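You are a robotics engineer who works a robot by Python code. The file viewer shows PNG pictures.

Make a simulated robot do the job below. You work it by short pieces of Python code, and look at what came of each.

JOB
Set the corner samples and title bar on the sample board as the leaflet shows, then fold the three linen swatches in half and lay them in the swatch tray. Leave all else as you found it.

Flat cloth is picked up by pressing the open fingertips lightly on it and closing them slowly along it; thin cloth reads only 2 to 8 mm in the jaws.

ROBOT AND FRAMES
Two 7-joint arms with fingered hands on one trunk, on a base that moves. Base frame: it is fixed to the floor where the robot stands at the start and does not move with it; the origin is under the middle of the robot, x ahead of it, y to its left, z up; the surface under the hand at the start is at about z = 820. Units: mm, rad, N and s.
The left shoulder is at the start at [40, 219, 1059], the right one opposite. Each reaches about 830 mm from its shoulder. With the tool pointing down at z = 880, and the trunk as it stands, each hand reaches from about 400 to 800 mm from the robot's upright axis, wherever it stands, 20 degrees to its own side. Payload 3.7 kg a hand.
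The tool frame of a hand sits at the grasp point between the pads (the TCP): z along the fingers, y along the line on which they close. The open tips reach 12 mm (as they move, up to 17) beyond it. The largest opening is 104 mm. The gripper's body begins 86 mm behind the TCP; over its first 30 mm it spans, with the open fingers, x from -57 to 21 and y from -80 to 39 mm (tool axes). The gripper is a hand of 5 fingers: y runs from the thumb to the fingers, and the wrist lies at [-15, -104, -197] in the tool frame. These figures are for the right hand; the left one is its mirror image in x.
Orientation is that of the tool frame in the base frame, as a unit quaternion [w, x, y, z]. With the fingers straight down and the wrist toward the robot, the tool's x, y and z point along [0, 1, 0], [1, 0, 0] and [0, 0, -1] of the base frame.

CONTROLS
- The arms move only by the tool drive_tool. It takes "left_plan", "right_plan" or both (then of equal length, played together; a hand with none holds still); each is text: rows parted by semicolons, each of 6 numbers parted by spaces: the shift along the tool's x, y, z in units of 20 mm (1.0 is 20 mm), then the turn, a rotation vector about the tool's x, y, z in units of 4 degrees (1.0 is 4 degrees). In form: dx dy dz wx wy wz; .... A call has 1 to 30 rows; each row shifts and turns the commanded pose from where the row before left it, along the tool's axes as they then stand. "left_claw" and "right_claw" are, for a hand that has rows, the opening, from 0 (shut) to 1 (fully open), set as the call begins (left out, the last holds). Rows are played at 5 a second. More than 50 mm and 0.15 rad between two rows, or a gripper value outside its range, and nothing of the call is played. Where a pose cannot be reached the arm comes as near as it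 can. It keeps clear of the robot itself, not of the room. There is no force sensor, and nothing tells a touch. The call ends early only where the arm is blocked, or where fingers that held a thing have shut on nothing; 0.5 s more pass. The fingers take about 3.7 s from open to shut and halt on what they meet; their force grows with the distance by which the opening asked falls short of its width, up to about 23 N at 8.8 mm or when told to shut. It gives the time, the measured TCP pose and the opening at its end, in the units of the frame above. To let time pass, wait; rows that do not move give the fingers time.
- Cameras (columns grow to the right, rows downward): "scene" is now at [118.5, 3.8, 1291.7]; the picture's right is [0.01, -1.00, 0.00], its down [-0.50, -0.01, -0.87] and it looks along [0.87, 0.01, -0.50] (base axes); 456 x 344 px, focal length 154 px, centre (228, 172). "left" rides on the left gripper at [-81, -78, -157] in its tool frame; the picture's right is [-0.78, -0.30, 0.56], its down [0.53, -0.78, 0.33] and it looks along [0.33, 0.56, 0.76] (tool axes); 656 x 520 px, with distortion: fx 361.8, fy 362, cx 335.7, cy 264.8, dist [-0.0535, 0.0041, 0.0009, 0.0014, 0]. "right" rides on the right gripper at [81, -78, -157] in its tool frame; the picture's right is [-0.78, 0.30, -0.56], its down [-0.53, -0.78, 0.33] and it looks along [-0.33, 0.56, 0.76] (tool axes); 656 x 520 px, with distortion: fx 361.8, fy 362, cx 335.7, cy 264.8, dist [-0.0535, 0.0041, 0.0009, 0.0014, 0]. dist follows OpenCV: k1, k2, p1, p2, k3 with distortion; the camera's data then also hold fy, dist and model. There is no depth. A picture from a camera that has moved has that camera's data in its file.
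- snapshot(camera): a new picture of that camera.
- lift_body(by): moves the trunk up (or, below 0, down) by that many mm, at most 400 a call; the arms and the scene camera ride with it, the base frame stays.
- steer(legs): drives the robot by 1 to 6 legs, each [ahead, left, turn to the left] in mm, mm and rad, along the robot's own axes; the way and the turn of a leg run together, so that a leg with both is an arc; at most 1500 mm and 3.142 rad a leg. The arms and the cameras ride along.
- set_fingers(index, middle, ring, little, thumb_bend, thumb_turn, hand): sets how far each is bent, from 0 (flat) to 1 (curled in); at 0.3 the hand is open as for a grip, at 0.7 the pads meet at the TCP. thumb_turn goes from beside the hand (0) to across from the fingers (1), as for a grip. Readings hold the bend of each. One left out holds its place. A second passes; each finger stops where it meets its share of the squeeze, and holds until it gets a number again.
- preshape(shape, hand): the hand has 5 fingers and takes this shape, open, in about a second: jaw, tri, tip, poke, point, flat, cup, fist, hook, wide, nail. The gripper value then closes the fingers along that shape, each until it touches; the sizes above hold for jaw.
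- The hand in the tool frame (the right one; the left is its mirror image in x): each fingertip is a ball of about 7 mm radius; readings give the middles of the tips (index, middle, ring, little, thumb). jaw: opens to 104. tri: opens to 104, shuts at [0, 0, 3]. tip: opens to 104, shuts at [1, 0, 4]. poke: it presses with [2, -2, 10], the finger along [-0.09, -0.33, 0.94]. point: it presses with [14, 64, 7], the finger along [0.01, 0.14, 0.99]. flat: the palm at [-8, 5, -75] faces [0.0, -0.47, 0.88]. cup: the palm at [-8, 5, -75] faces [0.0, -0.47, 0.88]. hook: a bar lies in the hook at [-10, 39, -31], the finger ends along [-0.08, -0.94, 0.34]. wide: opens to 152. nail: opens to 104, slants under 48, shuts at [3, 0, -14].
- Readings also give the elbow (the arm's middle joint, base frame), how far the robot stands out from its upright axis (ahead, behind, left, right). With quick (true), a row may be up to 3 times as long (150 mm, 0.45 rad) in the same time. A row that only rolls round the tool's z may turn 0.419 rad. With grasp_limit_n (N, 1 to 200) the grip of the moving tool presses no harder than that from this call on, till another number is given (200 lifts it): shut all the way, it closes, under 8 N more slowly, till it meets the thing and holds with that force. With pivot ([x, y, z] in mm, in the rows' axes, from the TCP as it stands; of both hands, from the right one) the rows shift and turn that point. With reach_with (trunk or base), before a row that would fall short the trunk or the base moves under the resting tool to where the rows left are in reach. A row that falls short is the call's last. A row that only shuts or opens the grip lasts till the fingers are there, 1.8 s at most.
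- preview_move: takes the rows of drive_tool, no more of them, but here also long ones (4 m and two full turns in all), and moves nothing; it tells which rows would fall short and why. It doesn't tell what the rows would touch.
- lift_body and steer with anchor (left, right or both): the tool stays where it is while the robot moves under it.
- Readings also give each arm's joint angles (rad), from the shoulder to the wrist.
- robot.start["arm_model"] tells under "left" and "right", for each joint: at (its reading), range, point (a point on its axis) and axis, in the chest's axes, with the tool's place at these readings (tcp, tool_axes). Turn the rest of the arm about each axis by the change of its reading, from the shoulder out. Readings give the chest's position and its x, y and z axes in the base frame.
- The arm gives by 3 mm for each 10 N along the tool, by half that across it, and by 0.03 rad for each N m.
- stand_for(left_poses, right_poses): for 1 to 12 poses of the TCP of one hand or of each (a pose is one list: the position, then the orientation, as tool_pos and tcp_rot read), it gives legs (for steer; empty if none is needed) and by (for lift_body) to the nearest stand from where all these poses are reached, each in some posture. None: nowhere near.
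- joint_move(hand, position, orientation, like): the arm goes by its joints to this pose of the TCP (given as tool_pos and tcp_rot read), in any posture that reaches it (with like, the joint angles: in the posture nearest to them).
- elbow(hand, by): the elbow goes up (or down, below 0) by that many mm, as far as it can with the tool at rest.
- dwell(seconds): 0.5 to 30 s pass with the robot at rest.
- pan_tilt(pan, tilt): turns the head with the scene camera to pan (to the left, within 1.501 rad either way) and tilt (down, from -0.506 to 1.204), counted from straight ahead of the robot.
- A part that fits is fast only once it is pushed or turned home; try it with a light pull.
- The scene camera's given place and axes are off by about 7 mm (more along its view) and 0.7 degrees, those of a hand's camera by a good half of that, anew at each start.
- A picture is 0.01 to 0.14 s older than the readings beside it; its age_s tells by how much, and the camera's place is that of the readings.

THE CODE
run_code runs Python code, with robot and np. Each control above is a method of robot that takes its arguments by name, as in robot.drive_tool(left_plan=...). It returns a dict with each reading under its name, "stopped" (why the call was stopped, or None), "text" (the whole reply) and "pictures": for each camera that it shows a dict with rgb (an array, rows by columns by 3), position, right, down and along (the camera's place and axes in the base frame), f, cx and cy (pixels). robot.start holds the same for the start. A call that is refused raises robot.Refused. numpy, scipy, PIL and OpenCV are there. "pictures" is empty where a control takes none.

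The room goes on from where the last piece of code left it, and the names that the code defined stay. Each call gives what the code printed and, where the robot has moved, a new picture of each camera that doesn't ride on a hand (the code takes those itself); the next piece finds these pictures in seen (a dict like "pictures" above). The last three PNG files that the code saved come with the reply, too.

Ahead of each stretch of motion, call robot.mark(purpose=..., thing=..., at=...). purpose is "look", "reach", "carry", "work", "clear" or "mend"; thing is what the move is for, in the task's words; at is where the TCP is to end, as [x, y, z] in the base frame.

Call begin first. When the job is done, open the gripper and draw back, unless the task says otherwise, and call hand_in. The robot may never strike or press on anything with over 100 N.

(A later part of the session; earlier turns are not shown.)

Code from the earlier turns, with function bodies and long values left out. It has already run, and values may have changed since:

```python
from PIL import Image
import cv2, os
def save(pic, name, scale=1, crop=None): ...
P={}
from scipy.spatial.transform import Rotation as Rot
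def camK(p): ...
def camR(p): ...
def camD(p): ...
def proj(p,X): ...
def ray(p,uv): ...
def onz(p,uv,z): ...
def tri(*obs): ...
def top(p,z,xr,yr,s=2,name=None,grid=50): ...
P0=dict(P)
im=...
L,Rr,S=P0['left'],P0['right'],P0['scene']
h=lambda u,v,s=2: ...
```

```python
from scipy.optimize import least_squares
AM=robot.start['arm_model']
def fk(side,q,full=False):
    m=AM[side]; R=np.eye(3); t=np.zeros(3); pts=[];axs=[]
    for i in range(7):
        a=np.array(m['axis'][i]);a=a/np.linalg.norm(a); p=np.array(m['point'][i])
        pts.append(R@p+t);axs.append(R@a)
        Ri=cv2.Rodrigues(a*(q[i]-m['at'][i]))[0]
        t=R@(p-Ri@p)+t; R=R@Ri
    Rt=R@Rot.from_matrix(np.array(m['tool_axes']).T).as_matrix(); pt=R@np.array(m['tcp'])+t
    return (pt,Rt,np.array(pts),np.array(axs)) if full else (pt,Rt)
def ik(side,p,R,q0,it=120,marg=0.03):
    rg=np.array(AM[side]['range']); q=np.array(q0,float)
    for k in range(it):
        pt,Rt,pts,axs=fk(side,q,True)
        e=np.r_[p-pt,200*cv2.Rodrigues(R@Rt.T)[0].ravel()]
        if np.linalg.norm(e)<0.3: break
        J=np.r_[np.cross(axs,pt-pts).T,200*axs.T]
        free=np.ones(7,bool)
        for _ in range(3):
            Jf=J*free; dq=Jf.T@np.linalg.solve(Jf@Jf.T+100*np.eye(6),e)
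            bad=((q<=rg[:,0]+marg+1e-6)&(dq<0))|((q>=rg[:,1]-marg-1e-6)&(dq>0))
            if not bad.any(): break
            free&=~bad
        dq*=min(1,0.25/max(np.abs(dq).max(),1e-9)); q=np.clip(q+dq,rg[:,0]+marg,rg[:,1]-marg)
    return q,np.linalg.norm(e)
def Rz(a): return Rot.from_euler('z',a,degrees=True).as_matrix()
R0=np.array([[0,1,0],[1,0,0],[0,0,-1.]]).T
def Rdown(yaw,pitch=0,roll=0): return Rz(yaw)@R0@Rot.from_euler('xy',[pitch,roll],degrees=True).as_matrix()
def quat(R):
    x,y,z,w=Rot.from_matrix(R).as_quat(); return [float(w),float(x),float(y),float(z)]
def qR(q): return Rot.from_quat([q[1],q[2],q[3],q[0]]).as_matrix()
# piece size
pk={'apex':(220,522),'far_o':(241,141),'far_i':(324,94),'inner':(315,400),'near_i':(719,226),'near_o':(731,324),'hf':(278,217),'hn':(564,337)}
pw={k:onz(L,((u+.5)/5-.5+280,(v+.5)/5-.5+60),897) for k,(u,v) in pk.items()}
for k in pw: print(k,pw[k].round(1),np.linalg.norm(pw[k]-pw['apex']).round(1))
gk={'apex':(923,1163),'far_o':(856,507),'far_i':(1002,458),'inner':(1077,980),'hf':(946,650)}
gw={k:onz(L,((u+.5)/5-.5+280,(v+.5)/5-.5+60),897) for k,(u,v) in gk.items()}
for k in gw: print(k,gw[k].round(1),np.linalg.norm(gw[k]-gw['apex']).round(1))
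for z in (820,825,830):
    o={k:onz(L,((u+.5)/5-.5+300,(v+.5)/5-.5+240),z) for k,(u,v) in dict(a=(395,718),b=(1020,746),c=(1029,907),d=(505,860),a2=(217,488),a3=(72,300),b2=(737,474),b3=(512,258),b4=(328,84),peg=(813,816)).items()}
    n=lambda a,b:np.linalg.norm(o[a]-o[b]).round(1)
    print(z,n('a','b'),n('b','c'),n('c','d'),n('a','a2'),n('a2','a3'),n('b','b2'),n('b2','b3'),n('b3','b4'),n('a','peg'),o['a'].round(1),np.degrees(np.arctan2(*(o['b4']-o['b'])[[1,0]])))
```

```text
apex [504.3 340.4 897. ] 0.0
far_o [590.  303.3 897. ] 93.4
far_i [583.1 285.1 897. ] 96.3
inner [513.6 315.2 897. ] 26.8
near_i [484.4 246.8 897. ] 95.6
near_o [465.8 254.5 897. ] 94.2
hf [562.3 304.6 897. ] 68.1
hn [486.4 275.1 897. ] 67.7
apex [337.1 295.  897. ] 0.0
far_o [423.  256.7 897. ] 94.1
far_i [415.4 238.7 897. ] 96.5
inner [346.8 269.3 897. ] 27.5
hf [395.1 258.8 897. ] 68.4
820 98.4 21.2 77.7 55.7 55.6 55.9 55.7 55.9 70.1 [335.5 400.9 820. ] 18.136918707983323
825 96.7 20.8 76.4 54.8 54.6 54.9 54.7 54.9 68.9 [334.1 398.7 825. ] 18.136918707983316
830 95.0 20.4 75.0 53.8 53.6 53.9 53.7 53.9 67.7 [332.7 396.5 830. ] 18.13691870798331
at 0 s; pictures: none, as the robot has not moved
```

```python
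TH=18.1
def T2B(u,v,z=0): return Rz(TH)@np.array([u,v,z],float)
def B2T(p): return Rz(-TH)@np.array(p,float)
for k,p in dict(Aapex=pw['apex'],Bapex=gw['apex'],slotR5=[333,397,828],title=[665,330,833],bc=[273,294,828],bc2=[616,405,828]).items(): print(k,B2T(p).round(0))
rng=np.random.default_rng(0)
def best_ik(side,p,R,n=8):
    rg=np.array(AM[side]['range']); out=[]
    for i in range(n):
        q0=np.array(AM[side]['at']) if i==0 else rng.uniform(rg[:,0],rg[:,1])*0.8
        q,e=ik(side,p,R,q0,it=60)
        if e<1: out.append(q)
    return out
def tochest(pT,yawT,stand):
    u0,v0,hd,zc=stand
    return Rz(-hd)@(np.array(pT,float)-[u0,v0,zc]),Rdown(yawT-hd)
tg={'A_top':([617,130,895],45),'A_bot':([617,130,830],45),'B_top':([443,137,895],45),'B_bot':([443,137,830],45),'title':([735,105,830],0),
 'titleT':([685,355,842],0),'R5':([400,242,842],-45),'R1':([616,242,842],-45),'L5':([400,400,842],-45),'L1':([616,400,842],-45)}
import time
t0=time.time()
for stand in [(0,0,-18.1,1059),(0,100,0,1059),(0,100,0,1150),(0,200,0,1059),(0,0,0,1059)]:
    res={}
    for k,(p,y) in tg.items():
        pc,R=tochest(p,y,stand); q,e=ik('left',pc,R,AM['left']['at']); res[k]=(round(e,0),q.round(2))
    print(stand)
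    for k in res: print('   ',k,*res[k])
print(time.time()-t0)
```

```text
Aapex [585. 167. 897.]
Bapex [412. 176. 897.]
slotR5 [440. 274. 828.]
title [735. 107. 833.]
bc [351. 195. 828.]
bc2 [711. 194. 828.]
(0, 0, -18.1, 1059)
    A_top 0.0 [-0.94  2.54  0.72  1.63  1.45 -1.35  2.  ]
    A_bot 0.0 [-1.09  2.54  0.72  1.63  1.34 -1.29  2.11]
    B_top 0.0 [-0.66  2.48  0.64  2.31  1.5  -1.44  2.47]
    B_bot 0.0 [-0.89  2.49  0.63  2.31  1.31 -1.42  2.63]
    title 18.0 [-1.12  2.54  0.59  1.29  1.51 -0.58  1.14]
    titleT 0.0 [ 0.73  1.07 -0.33  1.31  0.93 -1.26  0.24]
    R5 0.0 [-0.31  0.82  0.73  2.37  1.32 -1.62 -0.15]
    R1 0.0 [ 0.64  1.1  -0.33  1.53  1.38 -1.29 -0.34]
    L5 0.0 [-0.34  0.76  1.12  1.97  1.43 -1.85 -0.67]
    L1 0.0 [ 0.54  1.21 -0.12  1.15  1.57 -1.38 -0.82]
(0, 100, 0, 1059)
    A_top 136.0 [-1.12  2.54  1.12  1.8   1.23 -1.08  2.02]
    A_bot 152.0 [-1.12  2.54  0.99  1.78  1.27 -0.91  1.99]
    B_top 86.0 [-1.12  2.54  1.26  2.15  1.34 -1.44  2.28]
    B_bot 100.0 [-1.12  2.54  1.07  2.18  1.23 -1.26  2.36]
    title 190.0 [-1.12  2.54  0.9   1.69  0.86 -0.51  1.66]
    titleT 38.0 [-1.12  2.54  0.69  1.34  1.56 -0.47  0.85]
    R5 0.0 [-0.82  2.33  0.57  2.26  1.19 -0.41  0.8 ]
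    R1 33.0 [-1.12  2.54  0.77  1.49  2.22 -0.39 -0.3 ]
    L5 0.0 [ 0.28  1.27 -0.17  2.09  1.52 -1.18 -0.24]
    L1 6.0 [-1.12  2.48  0.56  1.15  2.83 -0.66 -1.02]
(0, 100, 0, 1150)
    A_top 160.0 [-1.12  2.54  0.94  1.79  1.24 -0.86  2.03]
    A_bot 186.0 [-1.12  2.54  0.81  1.83  1.16 -0.74  2.13]
    B_top 107.0 [-1.12  2.54  1.    2.19  1.19 -1.19  2.38]
    B_bot 132.0 [-1.12  2.54  0.81  2.23  0.99 -1.02  2.54]
    title 230.0 [-1.12  2.54  0.74  1.65  0.84 -0.29  1.69]
    titleT 81.0 [-1.12  2.54  0.49  1.47  1.13 -0.27  1.36]
    R5 0.0 [ 0.47  0.83 -0.67  2.18  0.9  -1.24  0.15]
    R1 76.0 [-1.12  2.54  0.57  1.62  2.22 -0.11 -0.31]
    L5 0.0 [ 0.05  1.06 -0.11  2.02  1.32 -1.14 -0.37]
    L1 0.0 [ 0.93  0.62 -0.59  1.02  1.26 -1.23 -0.74]
(0, 200, 0, 1059)
    A_top 201.0 [-1.12  2.54  1.16  1.81  1.31 -0.93  1.99]
    A_bot 215.0 [-1.12  2.54  1.04  1.84  1.28 -0.82  2.04]
    B_top 155.0 [-1.12  2.54  1.27  2.24  1.24 -1.24  2.44]
    B_bot 168.0 [-1.12  2.54  1.1   2.26  1.12 -1.11  2.52]
    title 253.0 [-1.12  2.54  0.98  1.82  0.72 -0.6   1.83]
    titleT 75.0 [-1.12  2.54  0.8   1.52  1.26 -0.52  1.2 ]
    R5 0.0 [-1.11  2.54  0.97  2.21  1.06 -0.67  1.1 ]
    R1 83.0 [-1.12  2.54  0.87  1.67  1.69 -0.3   0.28]
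    L5 0.0 [ 0.59  1.01 -0.47  2.23  1.24 -1.35  0.1 ]
    L1 13.0 [-1.12  2.54  0.69  1.35  2.54 -0.49 -0.65]
(0, 0, 0, 1059)
    A_top 79.0 [-1.12  2.54  1.07  1.7   1.25 -1.19  1.91]
    A_bot 94.0 [-1.12  2.54  0.91  1.74  1.19 -1.02  2.01]
    B_top 22.0 [-1.12  2.54  1.2   2.12  1.32 -1.62  2.24]
    B_bot 37.0 [-1.12  2.54  1.    2.16  1.21 -1.41  2.33]
    title 136.0 [-1.12  2.54  0.82  1.57  1.   -0.49  1.47]
    titleT 21.0 [-1.12  2.54  0.5   1.12  2.13 -0.41  0.28]
    R5 0.0 [ 0.49  1.14 -0.37  2.18  1.36 -1.26 -0.03]
    R1 4.0 [-1.12  2.54  0.6   1.24  2.76 -0.57 -0.88]
    L5 0.0 [ 0.02  1.17  0.26  1.85  1.61 -1.39 -0.59]
    L1 22.0 [-1.12  2.35  0.54  1.03  2.83 -0.77 -1.17]
1.405148983001709
at 0 s; pictures: none, as the robot has not moved
```

```python
def feasible(side,pc,R,seeds):
    for q0 in seeds:
        q,e=ik(side,pc,R,q0,it=50,marg=0.05)
        if e<1: return q
    return None
seedsL=[[0.5,1.0,-0.3,1.8,1.3,-1.3,0.2],[0.8,0.3,-0.8,1.6,1.0,-1.2,0.5],[1.94,0.17,-1.57,1.87,1.84,-1.61,1.45],[1.5,0.6,-1.3,1.8,1.6,-1.4,1.5],[0.2,0.4,0.3,1.8,1.3,-1.6,-1.0]]
# mirror test
for sg in [np.array([1,1,1,1,-1,-1,-1]),np.array([1,1,-1,1,-1,-1,-1])]:
    print(fk('left',np.array(AM['right']['at'])*sg)[0].round(0))
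```

```text
[ 303.  -32. -115.]
[ 68. 520. 230.]
at 0 s; pictures: none, as the robot has not moved
```

```python
import itertools
for sg in itertools.product([1,-1],repeat=7):
    p,R=fk('left',np.array(AM['right']['at'])*sg)
    if np.linalg.norm(p-[421,-56,-89])<60: print(sg,p.round(0),R.round(2).tolist())
for s in ['left','right']:
    p,R,pts,axs=fk(s,np.zeros(7),True); print(s,p.round(0),R.round(2).tolist()); print(pts.round(0)); print(axs.round(2))
```

```text
(1, 1, 1, 1, 1, 1, 1) [421. -56. -89.] [[0.0, 1.0, -0.0], [1.0, -0.0, 0.01], [0.01, -0.0, -1.0]]
left [   4.  204. -829.] [[-0.0, 0.8, -0.6], [1.0, 0.0, 0.0], [0.0, -0.6, -0.8]]
[[  39.  148.    1.]
 [  39.  217.    1.]
 [  39.  217.  -94.]
 [  59.  218. -316.]
 [  39.  218. -410.]
 [  40.  218. -609.]
 [  40.  219. -664.]]
[[ 0. -1. -0.]
 [ 1. -0.  0.]
 [-0. -0.  1.]
 [ 0. -1. -0.]
 [-0. -0.  1.]
 [ 0. -1. -0.]
 [-0. -0.  1.]]
right [   5. -205. -830.] [[0.0, 0.8, -0.6], [1.0, 0.0, 0.0], [0.0, -0.6, -0.8]]
[[  39. -153.    0.]
 [  39. -221.    0.]
 [  39. -221.  -95.]
 [  59. -221. -317.]
 [  39. -220. -411.]
 [  40. -220. -610.]
 [  40. -220. -665.]]
[[ 0. -1. -0.]
 [-1. -0. -0.]
 [ 0.  0. -1.]
 [ 0. -1. -0.]
 [ 0.  0. -1.]
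 [-0. -1. -0.]
 [ 0.  0. -1.]]
at 0 s; pictures: none, as the robot has not moved
```

```python
seeds=[[0.5,1.0,-0.3,1.8,1.3,-1.3,0.2],[1.94,0.17,-1.57,1.87,1.3,-1.61,1.69],[1.0,0.2,-0.8,1.6,0.6,-1.4,0.8],[0.2,0.4,0.3,1.8,1.3,-1.6,-1.0]]
t0=time.time()
def scan(side,pT,stand,yaws):
    s=''
    for y in yaws:
        pc,R=tochest(pT,y,stand); q=feasible(side,pc,R,seeds); s+= '#' if q is not None else '.'
    return s
yaws=[-135,-90,-45,0,45,90,135]
print(yaws)
for stand in [(0,0,-18.1,1059),(0,0,0,1059),(0,150,0,1059),(0,300,0,1059),(0,450,0,1059)]:
    print(stand)
    for k in ['A_bot','B_bot','title','titleT','R5','R1','L5','L1']:
        print('  %7s'%k,'L',scan('left',tg[k][0],stand,yaws),'R',scan('right',tg[k][0],stand,yaws))
print(time.time()-t0)
```

```text
[-135, -90, -45, 0, 45, 90, 135]
(0, 0, -18.1, 1059)
    A_bot L ####### R .......
    B_bot L ###.#.# R ....##.
    title L ..###.. R .......
   titleT L ..####. R .......
       R5 L ###...# R .......
       R1 L ####### R .......
       L5 L ####### R .......
       L1 L .###### R .......
(0, 0, 0, 1059)
    A_bot L .#####. R ...##..
    B_bot L ####### R ...####
    title L ...#... R .......
   titleT L ...##.. R .......
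       R5 L ####### R ....##.
       R1 L .#####. R .......
       L5 L ####### R .......
       L1 L ..####. R .......
(0, 150, 0, 1059)
    A_bot L .####.. R ..####.
    B_bot L ####### R #######
    title L ....... R .......
   titleT L ..###.. R .......
       R5 L ####### R ..#####
       R1 L .#####. R ...##..
       L5 L ####### R ....##.
       L1 L .#####. R .......
(0, 300, 0, 1059)
    A_bot L ..#.... R .#####.
    B_bot L ####... R #######
    title L ....... R ...#...
   titleT L ..###.. R ...#...
       R5 L ####### R #######
       R1 L ..###.. R ..####.
       L5 L ####### R ..#####
       L1 L .#####. R ...##..
(0, 450, 0, 1059)
    A_bot L ....... R .####..
    B_bot L ....... R .######
    title L ....... R ...#...
   titleT L ....... R ..###..
       R5 L ####... R #######
       R1 L ....... R .#####.
       L5 L ####### R #######
       L1 L ..###.. R ..####.
19.350847244262695
at 0 s; pictures: none, as the robot has not moved
```

```python
from scipy.spatial.transform import Slerp
ST={'r':robot.start}
def meas(side,r=None):
    r=r or ST['r']; return np.array(r[side+'_tool_pos'],float),qR(r[side+'_tcp_rot'])
CMD={s:meas(s) for s in ('left','right')}
def rows_of(start,poses):
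    p,R=start; out=[]
    for p2,R2 in poses:
        d=R.T@(p2-p)/20; w=Rot.from_matrix(R.T@R2).as_rotvec()/np.radians(4)
        out.append(' '.join('%.4f'%x for x in np.r_[d,w])); p,R=p2,R2
    return '; '.join(out)
def path(start,wps,step=42,rstep=0.135,blend=25,n=None,ease=True,endslow=1.0):
    """poses along a polyline with rounded corners, eased at both ends"""
    pts=[start]+[(np.array(p,float),R) for p,R in wps]
    cost=[max(np.linalg.norm(b[0]-a[0])/step,Rot.from_matrix(a[1].T@b[1]).magnitude()/rstep,1e-6) for a,b in zip(pts,pts[1:])]
    s=np.r_[0,np.cumsum(cost)]; N=2000; ss=np.linspace(0,s[-1],N)
    Pp=np.stack([np.interp(ss,s,[p[0][i] for p in pts]) for i in range(3)],1)
    sl=Slerp(s,Rot.from_matrix([p[1] for p in pts]))
    for k in range(1,len(pts)-1):
        b=min(blend/step,cost[k-1]*0.5,cost[k]*0.5)
        if b<=0: continue
        f=lambda x:np.array([np.interp(x,s,[p[0][i] for p in pts]) for i in range(3)])
        A,B,C=f(s[k]-b),pts[k][0],f(s[k]+b); m=np.abs(ss-s[k])<b; t=((ss[m]-s[k]+b)/(2*b))[:,None]
        Pp[m]=(1-t)**2*A+2*t*(1-t)*B+t*t*C
    if n is None: n=int(np.ceil(s[-1]+(1.6 if ease else 0)-1e-6))
    n=max(n,1); w=np.ones(n)
    if ease and n>=3:
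        w[0]=0.45; w[-1]=0.35
        if n>=5: w[1]=0.85; w[-2]=0.75
    tt=np.cumsum(w)/w.sum()*s[-1]
    return [(np.array([np.interp(t,ss,Pp[:,i]) for i in range(3)]),sl(min(t,s[-1])).as_matrix()) for t in tt]
def yawof(R): return np.degrees(np.arctan2(R[1,1],R[0,1]))
def report(r,sides=('left',)):
    for s in sides:
        p,R=meas(s,r); cp,cR=CMD[s]
        print(s,'t',r['time_s'],'stop',r['stopped'],'pos',p,'err',(p-cp).round(1),'rot err',np.degrees(Rot.from_matrix(R@cR.T).as_rotvec()).round(2),'w',r[s+'_gripper_width'],'q',np.round(r[s+'_joint angles'],2).tolist(),'chest z',r['chest position'][2])
def go(left=None,right=None,lc=None,rc=None,quiet=False,**kw):
    a={}
    if left is not None and right is not None:
        n=max(len(left),len(right)); left=left+[left[-1]]*(n-len(left)); right=right+[right[-1]]*(n-len(right))
    if left is not None: a['left_plan']=rows_of(CMD['left'],left)
    if right is not None: a['right_plan']=rows_of(CMD['right'],right)
    if lc is not None: a['left_claw']=float(lc)
    if rc is not None: a['right_claw']=float(rc)
    r=robot.drive_tool(**a,**kw); ST['r']=r
    if left is not None: CMD['left']=left[-1]
    if right is not None: CMD['right']=right[-1]
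    sides=[s for s,x in (('left',left),('right',right)) if x is not None]
    if not quiet or r['stopped']: report(r,sides)
    if r['stopped']:
        for s in sides: CMD[s]=meas(s,r)
    return r
def prev(left=None,right=None):
    a={}
    if left is not None: a['left_plan']=rows_of(CMD['left'],left)
    if right is not None: a['right_plan']=rows_of(CMD['right'],right)
    r=robot.preview_move(**a); return r['text']
PICS=[]
def snap(c='left',tag=''):
    r=robot.snapshot(camera=c); p=r['pictures'][c]; p['tag']=tag; p['cam']=c
    rr=r if 'left_tool_pos' in r else ST['r']
    if c!='scene': p['tool']=meas(c,rr); p['tips']=np.array(rr[c+'_fingertips']); p['q']=rr[c+'_joint angles']
    PICS.append(p); return p
for c in ('left','right'):
    P0[c]['tool']=meas(c,robot.start); P0[c]['tips']=np.array(robot.start[c+'_fingertips']); P0[c]['cam']=c; P0[c]['tag']='start'; PICS.append(P0[c])
# title bar and leaflet geometry
for k,uv in dict(nl=(103,477),fl=(52,442),fr=(330,62),nr=(385,78),hole=(112,409)).items(): print(k,B2T(onz(L,((uv[0]+.5)/5-.5+280,(uv[1]+.5)/5-.5+60),833)).round(1))
for k,uv in dict(fr=(1058,160),nr=(1025,253),hole=(956,164)).items(): print(k,B2T(onz(Rr,((uv[0]+.5)/6-.5,(uv[1]+.5)/6-.5),833)).round(1))
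print('leaflet base',B2T(onz(L,h(652,170),818)),B2T(onz(Rr,h(326,14),818)))
X,e=tri((L,h(187,55)),(S,h(386,433,3))); print('3',B2T(X),e)
X,e=tri((L,h(84,232)),(S,h(286,444,3))); print('2',B2T(X),e)
lp=path(CMD['left'],[(T2B(735,107,940),Rdown(TH)),(T2B(735,107,833),Rdown(TH))])
print(prev(left=lp))
rp=path(CMD['right'],[([430,-230,985],Rdown(0))]); print(prev(right=rp))
```

```text
nl [710.5 170.6 833. ]
fl [737.3 171.7 833. ]
fr [746.5  53.  833. ]
nr [723.4  51.6 833. ]
hole [725.6 155.9 833. ]
fr [747.5  50.3 833. ]
nr [721.6  49.4 833. ]
hole [733.7  64.1 833. ]
leaflet base [787.80685456  72.80836449 818.        ] [785.53955835  71.05723227 818.        ]
3 [ 928.66928947  213.13097101 1042.        ] [1.6, 1.6]
2 [ 922.23562128  345.37369449 1039.1       ] [0.5, 0.5]
every row is in reach
left fingertips at the last pose, as now bent (base frame): [[722.0, 341.0, 832.0], [717.0, 358.0, 831.0], [713.0, 374.0, 835.0], [706.0, 388.0, 854.0], [609.0, 311.0, 832.0]]
every row is in reach
right fingertips at the last pose, as now bent (base frame): [[487.0, -225.0, 983.0], [488.0, -242.0, 982.0], [488.0, -259.0, 986.0], [486.0, -274.0, 1005.0], [370.0, -231.0, 983.0]]
at 0 s; pictures: scene
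```

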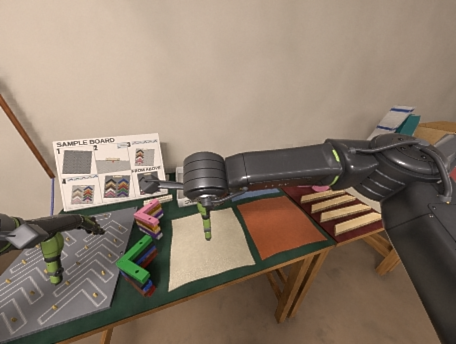

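```python
pt=T2B(727,111,905)
robot.mark(purpose='reach',thing='title bar',at=pt.round().tolist())
r=robot.preshape(shape='tri',hand='left'); ST['r']=r
print(r['left_fingertips'],r['left_bend'],r['left_gripper_width'])
snap('left','tri open')
lp=path(CMD['left'],[(T2B(690,122,945),Rdown(TH+4)),(pt,Rdown(TH+5))],blend=60)
rp=path(CMD['right'],[([430,-230,985],Rdown(0))])
r=go(left=lp,right=rp,lc=0.46)
print(r['left_fingertips'],r['left_bend'])
p=snap('left','pre title'); save(p,'l.png',2); p=snap('right','park'); save(p,'r.png',2)
```

```text
[[-7.6, 58.5, 3.0], [9.1, 59.3, 3.9], [25.1, -7.9, -50.1], [36.2, -9.1, -56.2], [-0.2, -59.4, 1.5]] [0.31, 0.3, 0.92, 0.92, 0.3, 0.97] 102.1
left t 4.1 stop None pos [655.7 330.7 906.6] err [-0.8 -0.7  1.6] rot err [-0.03 -0.25 -0.1 ] w 47.2 q [-1.03, 2.56, 0.68, 1.24, 1.62, -0.83, 1.06] chest z 1059.7
right t 4.1 stop None pos [ 429.2 -231.3  985.5] err [-0.8 -1.3  0.5] rot err [-0. -0.  0.] w 103.7 q [1.93, 1.12, -1.51, 2.21, -1.79, 1.48, -2.05] chest z 1059.7
[[-9.0, 30.8, 4.4], [8.1, 30.6, 3.6], [25.8, -7.0, -55.2], [35.8, -8.5, -61.7], [0.3, -32.7, 3.1]] [0.52, 0.52, 0.95, 0.96, 0.52, 1.0]
at 4 s; pictures: scene, l.png, r.png
```

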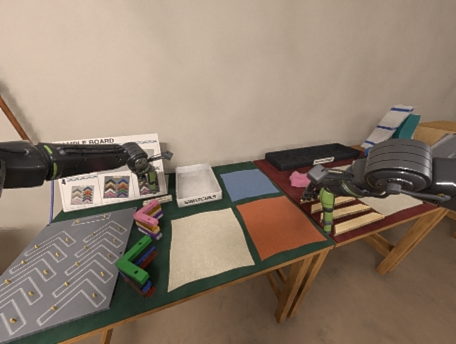

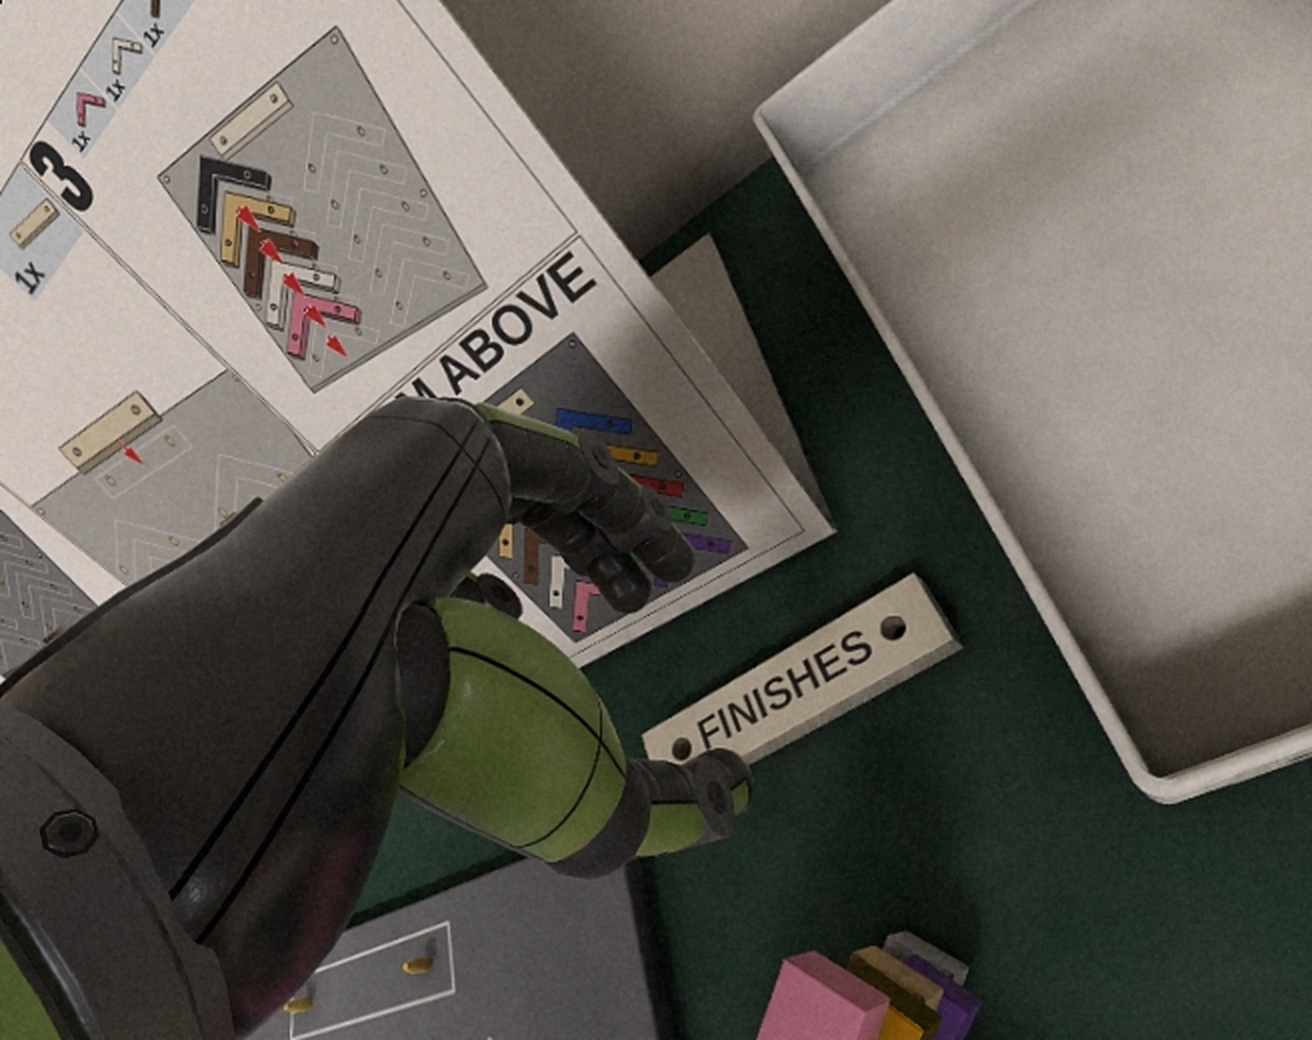

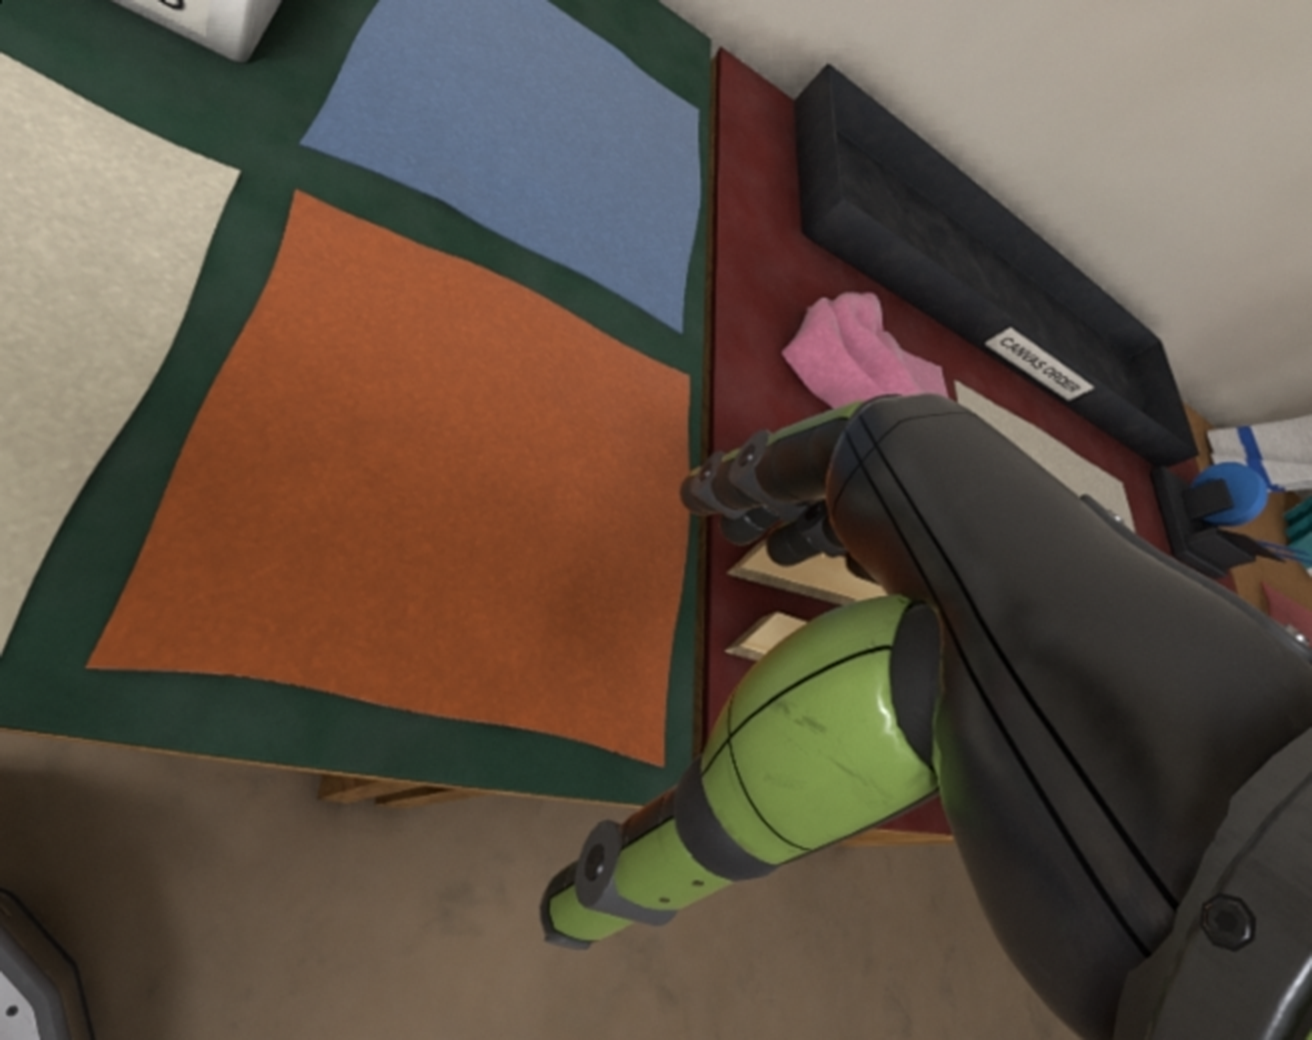

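```python
def tips_world(p):
    t,R=p['tool']; return p['tips']@R.T+t
def overlay(p,name,crop=None,s=4,polys=(),pts=(),tips=False,ret=False):
    crop=crop or (0,0,p['rgb'].shape[1],p['rgb'].shape[0])
    crop=[int(c) for c in crop]
    im=np.array(Image.fromarray(p['rgb']).crop(crop).resize((int((crop[2]-crop[0])*s),int((crop[3]-crop[1])*s)),Image.BICUBIC))
    f=lambda uv:np.round(((np.array(uv)-crop[:2]+.5)*s-.5)*8).astype(np.int32)
    for pl in polys:
        pl=np.array(pl,float); dn=np.concatenate([np.linspace(a,b,6) for a,b in zip(pl,pl[1:])])
        cv2.polylines(im,[f(proj(p,dn))],False,(0,255,255),1,cv2.LINE_AA,3)
    for X in pts:
        uv=proj(p,X) if len(X)==3 else X
        cv2.circle(im,tuple(int(x) for x in f(uv)),12,(255,0,0),-1,cv2.LINE_AA,3)
    if tips:
        for X in tips_world(p):
            d=(X-p['position'])@p['along']; cv2.circle(im,tuple(int(x) for x in f(proj(p,X))),int(8*s*7*p['f']/d),(255,255,0),1,cv2.LINE_AA,3)
    if name: Image.fromarray(im).save(name)
    if ret: return im
p1=PICS[-2]
print(p1['tool'][0],p1['position'],p1['tool'][1].T@(p1['position']-p1['tool'][0]))
overlay(p1,'a.png',(260,220,500,450),5,tips=True)
overlay(P0['left'],'b.png',(230,190,430,490),4,tips=True)
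print('left hole',tri((p1,h(681,747)),(L,h(604,283))))
print('right hole',tri((p1,h(892,628)),(Rr,h(318,54))))
print('far left',tri((p1,h(641,734)),(L,h(580,296))))
print('far right',tri((p1,h(916,573)),(L,h(692,144))),tri((p1,h(916,573)),(Rr,h(353,53))))
print('leaflet corner',tri((p1,h(837,532)),(L,h(652,170))))
```

```text
[655.7 330.7 906.6] [ 615.6  225.7 1063.5] [ -81.33330257  -77.33249069 -157.01974327]
left hole (array([643.8, 375.6, 832.7]), [1.6, 1.6])
right hole (array([680.6, 293.6, 830.3]), [2.9, 2.9])
far left (array([649.2, 393.8, 833.4]), [1.4, 1.4])
far right (array([696.5, 284.1, 831.9]), [2.3, 2.3]) (array([698.3, 284.1, 830.2]), [2.8, 2.8])
leaflet corner (array([721.1, 315. , 822. ]), [1.7, 1.7])
at 4 s; pictures: a.png, b.png
```

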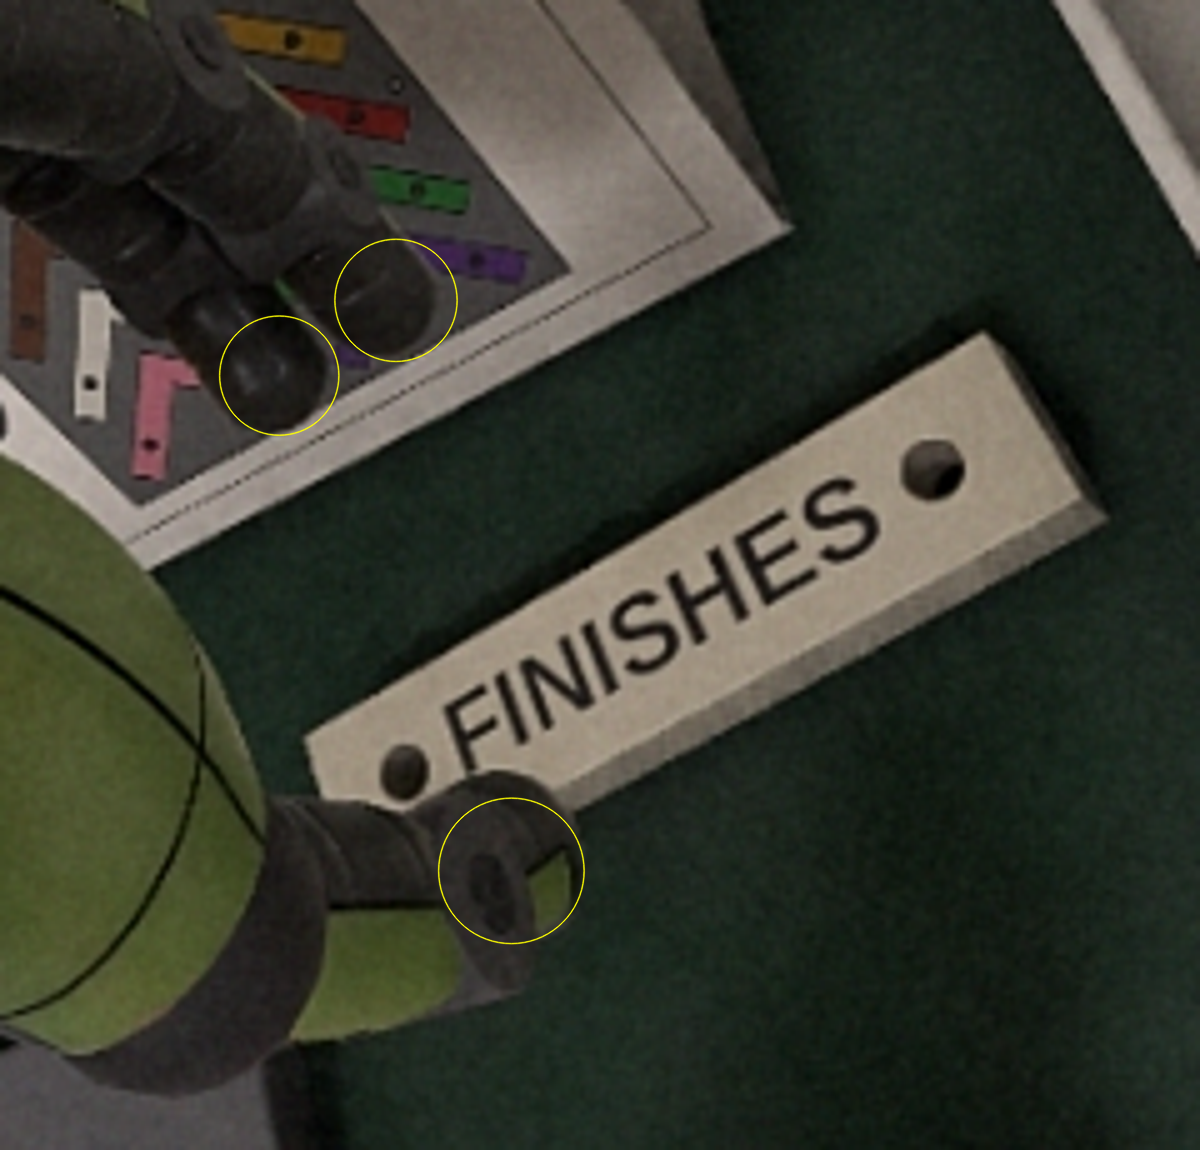

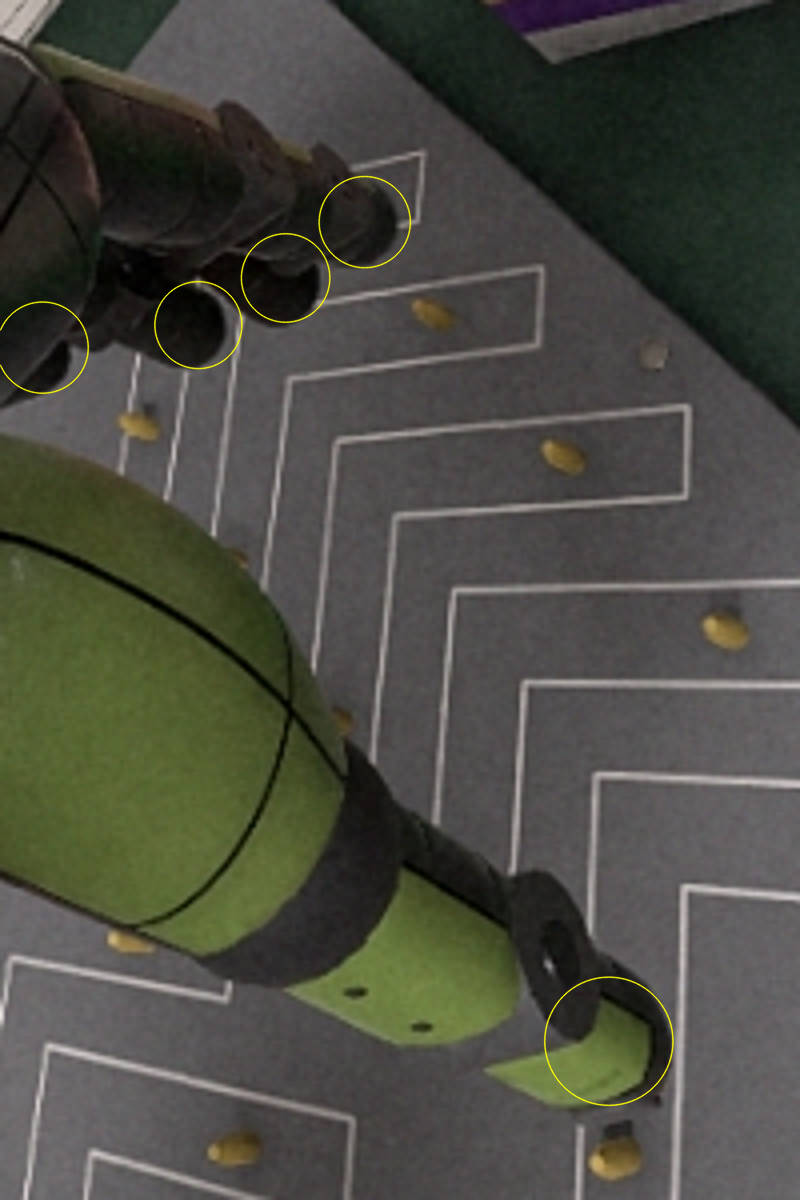

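```python
from scipy.ndimage import map_coordinates, gaussian_filter, gaussian_filter1d
def prism_pts(poly,H,holes,hr,cam_o,ds=3.0,bottom=True):
    """visible edge samples of a prism whose top is z=0 (poly CCW). returns points, tangents, kind"""
    poly=np.array(poly,float); n=len(poly); Pn=[];Tn=[];K=[]
    fr=[]
    for i in range(n):
        a,b=poly[i],poly[(i+1)%n]; t=(b-a)/np.linalg.norm(b-a); nn=np.array([t[1],-t[0]])
        dist=(cam_o[:2]-a)@nn; fr.append(dist>0)
        Ln=np.linalg.norm(b-a)
        for s in np.arange(2.5,Ln-2,ds):
            x=a+t*s
            if not (0<dist<14): Pn.append([*x,0]);Tn.append([*t,0]);K.append(1 if dist>0 else 0)
            if dist>14 and bottom:
                top_hit=x+(cam_o[:2]-x)*H/(cam_o[2]+H)
                if cv2.pointPolygonTest(poly.astype(np.float32),tuple(map(float,top_hit)),True)<-1.0:
                    Pn.append([*x,-H]);Tn.append([*t,0]);K.append(2)
    for c in holes:
        for a in np.arange(0,360,24):
            e=np.array([np.cos(np.radians(a)),np.sin(np.radians(a))])
            Pn.append([*(np.array(c)+hr*e),0]);Tn.append([-e[1],e[0],0]);K.append(3)
    return np.array(Pn),np.array(Tn),np.array(K)
def prep(p):
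    if 'sm' not in p: p['sm']=[gaussian_filter(p['rgb'][...,c].astype(float),0.6) for c in range(3)]
    return p['sm']
def search(p,X,Tw,k,mask=None,ridge=False,thr=2.0):
    uv=proj(p,X); t=proj(p,X+Tw*0.5)-uv; t/=np.linalg.norm(t,axis=1,keepdims=True); nr=np.c_[t[:,1],-t[:,0]]
    s=np.arange(-k-2,k+2.01,0.25); sm=prep(p); prof=0
    for o in (-1,0,1):
        Q=uv[:,None]+nr[:,None]*s[None,:,None]+t[:,None]*o
        prof=prof+np.stack([map_coordinates(c,[Q[...,1],Q[...,0]],order=1,mode='nearest') for c in sm],-1)/3
    if ridge:
        g=-gaussian_filter1d(prof.mean(-1),3.5,axis=1,order=2)*16
    else:
        g=np.linalg.norm(gaussian_filter1d(prof,2,axis=1,order=1),axis=-1)*4
    pk=(g[:,1:-1]>=g[:,:-2])&(g[:,1:-1]>=g[:,2:]); sc=np.where(pk,g[:,1:-1],0)
    sc=np.where(np.abs(s[1:-1])<=k,sc,0); scw=np.sqrt(np.maximum(sc,0))*np.exp(-0.5*(s[1:-1]/(0.8*k))**2)*(sc>thr)
    j=scw.argmax(1)+1; ii=np.arange(len(X)); a,b,c=g[ii,j-1],g[ii,j],g[ii,j+1]
    off=s[j]+0.25*0.5*(a-c)/np.minimum(a-2*b+c,-1e-6)
    H,W=sm[0].shape; ok=(scw.max(1)>0)&(uv[:,0]>4)&(uv[:,0]<W-5)&(uv[:,1]>4)&(uv[:,1]<H-5)
    if mask is not None: ok&=~mask[np.clip(uv[:,1].round().astype(int),0,H-1),np.clip(uv[:,0].round().astype(int),0,W-1)]
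    return ok,uv+nr*off[:,None],nr,b
def pose6(x): return np.array(x[:3],float),Rz(x[3])@Rot.from_euler('xy',x[4:6],degrees=True).as_matrix()
def fit_prism(p,x0,model,free,mask=None,ks=(8,5,3,2,1.5),bottom=True,prior=None,verbose=True):
    x=np.array(x0,float); free=list(free); x0=x.copy()
    for k in ks:
        t,R=pose6(x); Pn,Tn,K=prism_pts(*model,R.T@(p['position']-t),bottom=bottom)
        ok,q,nr,g=search(p,Pn@R.T+t,Tn@R.T,k,mask)
        def res(y):
            xx=x.copy(); xx[free]=y; t,R=pose6(xx)
            r=((proj(p,Pn[ok]@R.T+t)-q[ok])*nr[ok]).sum(1)
            if prior is not None: r=np.r_[r,0.3*(xx-x0)/np.array(prior)]
            return r
        s=least_squares(res,x[free],loss='cauchy',f_scale=max(0.3,k/5)); x[free]=s.x
    r=s.fun[:ok.sum()]
    if verbose: print('fit',x.round(2),'n',ok.sum(),'of',len(ok),'inl',(np.abs(r)<0.6).sum(),'med',np.median(np.abs(r)).round(2),'bias by kind',[np.median(r[K[ok]==i]).round(2) if (K[ok]==i).any() else None for i in range(4)])
    return x
def prism_polys(x,model):
    poly,H,holes,hr=model; t,R=pose6(x); poly=np.array(poly,float); cl=np.r_[poly,poly[:1]]
    out=[np.c_[cl,np.zeros(len(cl))]@R.T+t]
    for a in poly: out.append(np.array([[*a,0],[*a,-H]])@R.T+t)
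    for c in holes:
        a=np.linspace(0,2*np.pi,17); out.append(np.c_[c[0]+hr*np.cos(a),c[1]+hr*np.sin(a),0*a]@R.T+t)
    return out
for k,uv in dict(fl=(305,738),fr=(986,332),nr=(1080,497),hl=(404,772),hr=(933,469),nrb=(1109,519)).items(): print(k,onz(p1,((uv[0]+.5)/5-.5+260,(uv[1]+.5)/5-.5+220),817 if k=='nrb' else 833).round(1))
TITLE=([(-13,-60),(13,-60),(13,60),(-13,60)],16,[(0,-45),(0,45)],4.0)
xt=fit_prism(p1,[661,334,833,23,0,0],TITLE,[0,1,2,3])
overlay(p1,'a.png',(300,270,500,410),6,polys=prism_polys(xt,TITLE))
```

```text
fl [649.3 395.5 833. ]
fr [697.1 286.8 833. ]
nr [673.6 277.2 833. ]
hl [643.7 377.1 833. ]
hr [679.5 295.4 833. ]
nrb [674.3 277.4 817. ]
fit [662.12 337.46 830.52  23.72   0.     0.  ] n 156 of 171 inl 118 med 0.17 bias by kind [np.float64(0.03), np.float64(0.15), np.float64(-1.0), np.float64(0.23)]
at 4 s; pictures: a.png
```

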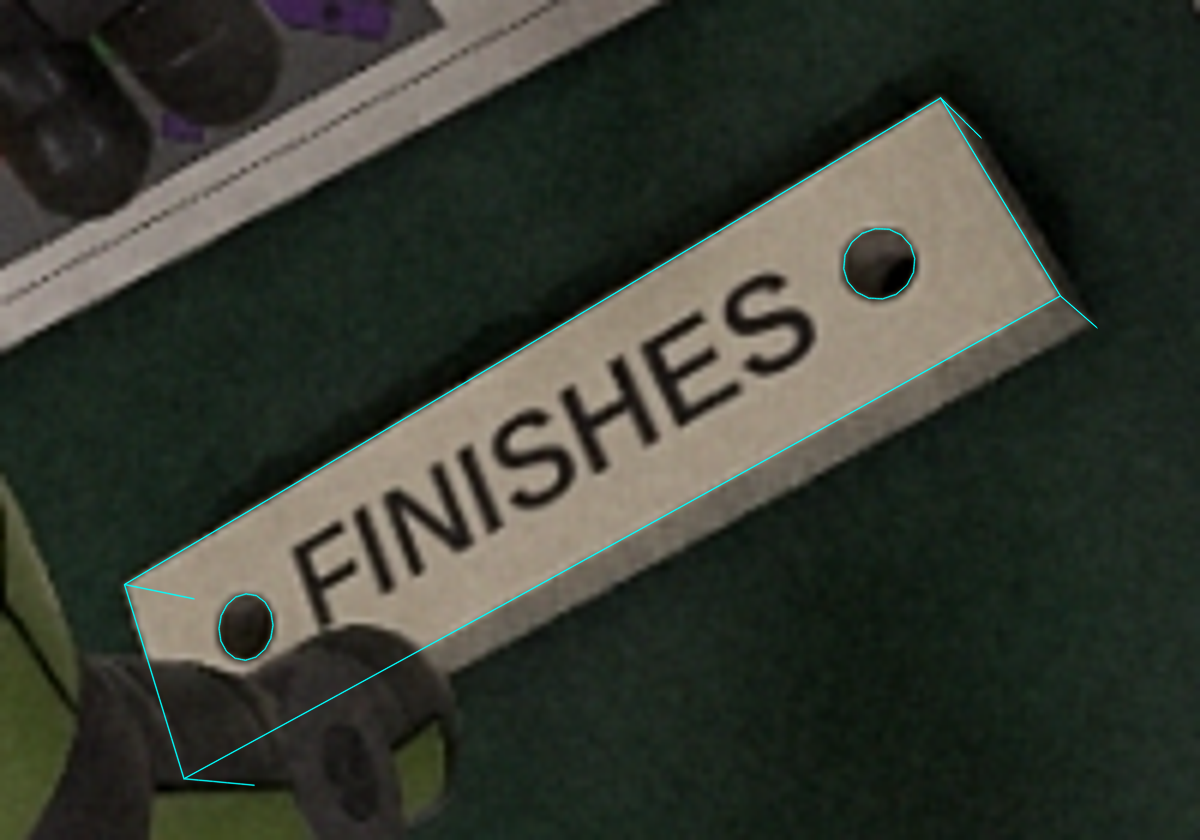

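```python
CORR={'left':np.array([1.3,0.3,0]),'right':np.zeros(3)}
def fixcam(p):
    if p['cam']=='scene': return p
    p.setdefault('pos0',np.array(p['position']))
    p['position']=p['pos0']+CORR[p['cam']]@camR(p); return p
for p in PICS: fixcam(p)
_snap=snap
def snap(c='left',tag=''): return fixcam(_snap(c,tag))
for H in (14,15,16):
    m=(TITLE[0],H,TITLE[2],4.0); xt=fit_prism(p1,xt,m,[0,1,2,3])
Rg=Rdown(xt[3]); pg=np.array([xt[0],xt[1],xt[2]-2])+Rg[:,1]*0.7
robot.mark(purpose='reach',thing='title bar',at=pg.round().tolist())
lp=path(CMD['left'],[(pg+[0,0,35],Rg),(pg,Rg)],step=25)
r=go(left=lp)
p=snap('left','at title'); x=fit_prism(p,xt,(TITLE[0],15,TITLE[2],4.0),[0,1,2,3])
overlay(p,'a.png',(240,200,540,450),4,polys=prism_polys(x,TITLE),tips=True)
t,R=p['tool']; print('bar in tool',R.T@(x[:3]-t),yawof(R)-x[3])
```

```text
fit [661.9  336.39 829.74  23.73   0.     0.  ] n 155 of 171 inl 146 med 0.13 bias by kind [np.float64(0.01), np.float64(0.16), np.float64(-0.13), np.float64(0.24)]
fit [661.93 336.45 829.62  23.74   0.     0.  ] n 156 of 171 inl 143 med 0.19 bias by kind [np.float64(0.0), np.float64(0.2), np.float64(-0.53), np.float64(0.26)]
fit [661.88 336.44 829.69  23.72   0.     0.  ] n 156 of 171 inl 118 med 0.17 bias by kind [np.float64(0.03), np.float64(0.15), np.float64(-1.0), np.float64(0.23)]
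left t 5.2 stop None pos [659.8 335.7 845.4] err [-2.7 -1.  17.7] rot err [ 0.03 -0.16 -0.31] w 47.2 q [-1.16, 2.56, 0.69, 1.22, 1.52, -0.75, 1.15] chest z 1058.9
fit [661.15 336.87 830.8   24.04   0.     0.  ] n 112 of 171 inl 61 med 0.51 bias by kind [np.float64(-0.0), np.float64(0.3), np.float64(0.29), np.float64(0.17)]
bar in tool [ 0.54563436  1.66060554 14.60278668] -0.6242851981131885
at 5 s; pictures: scene, a.png
```

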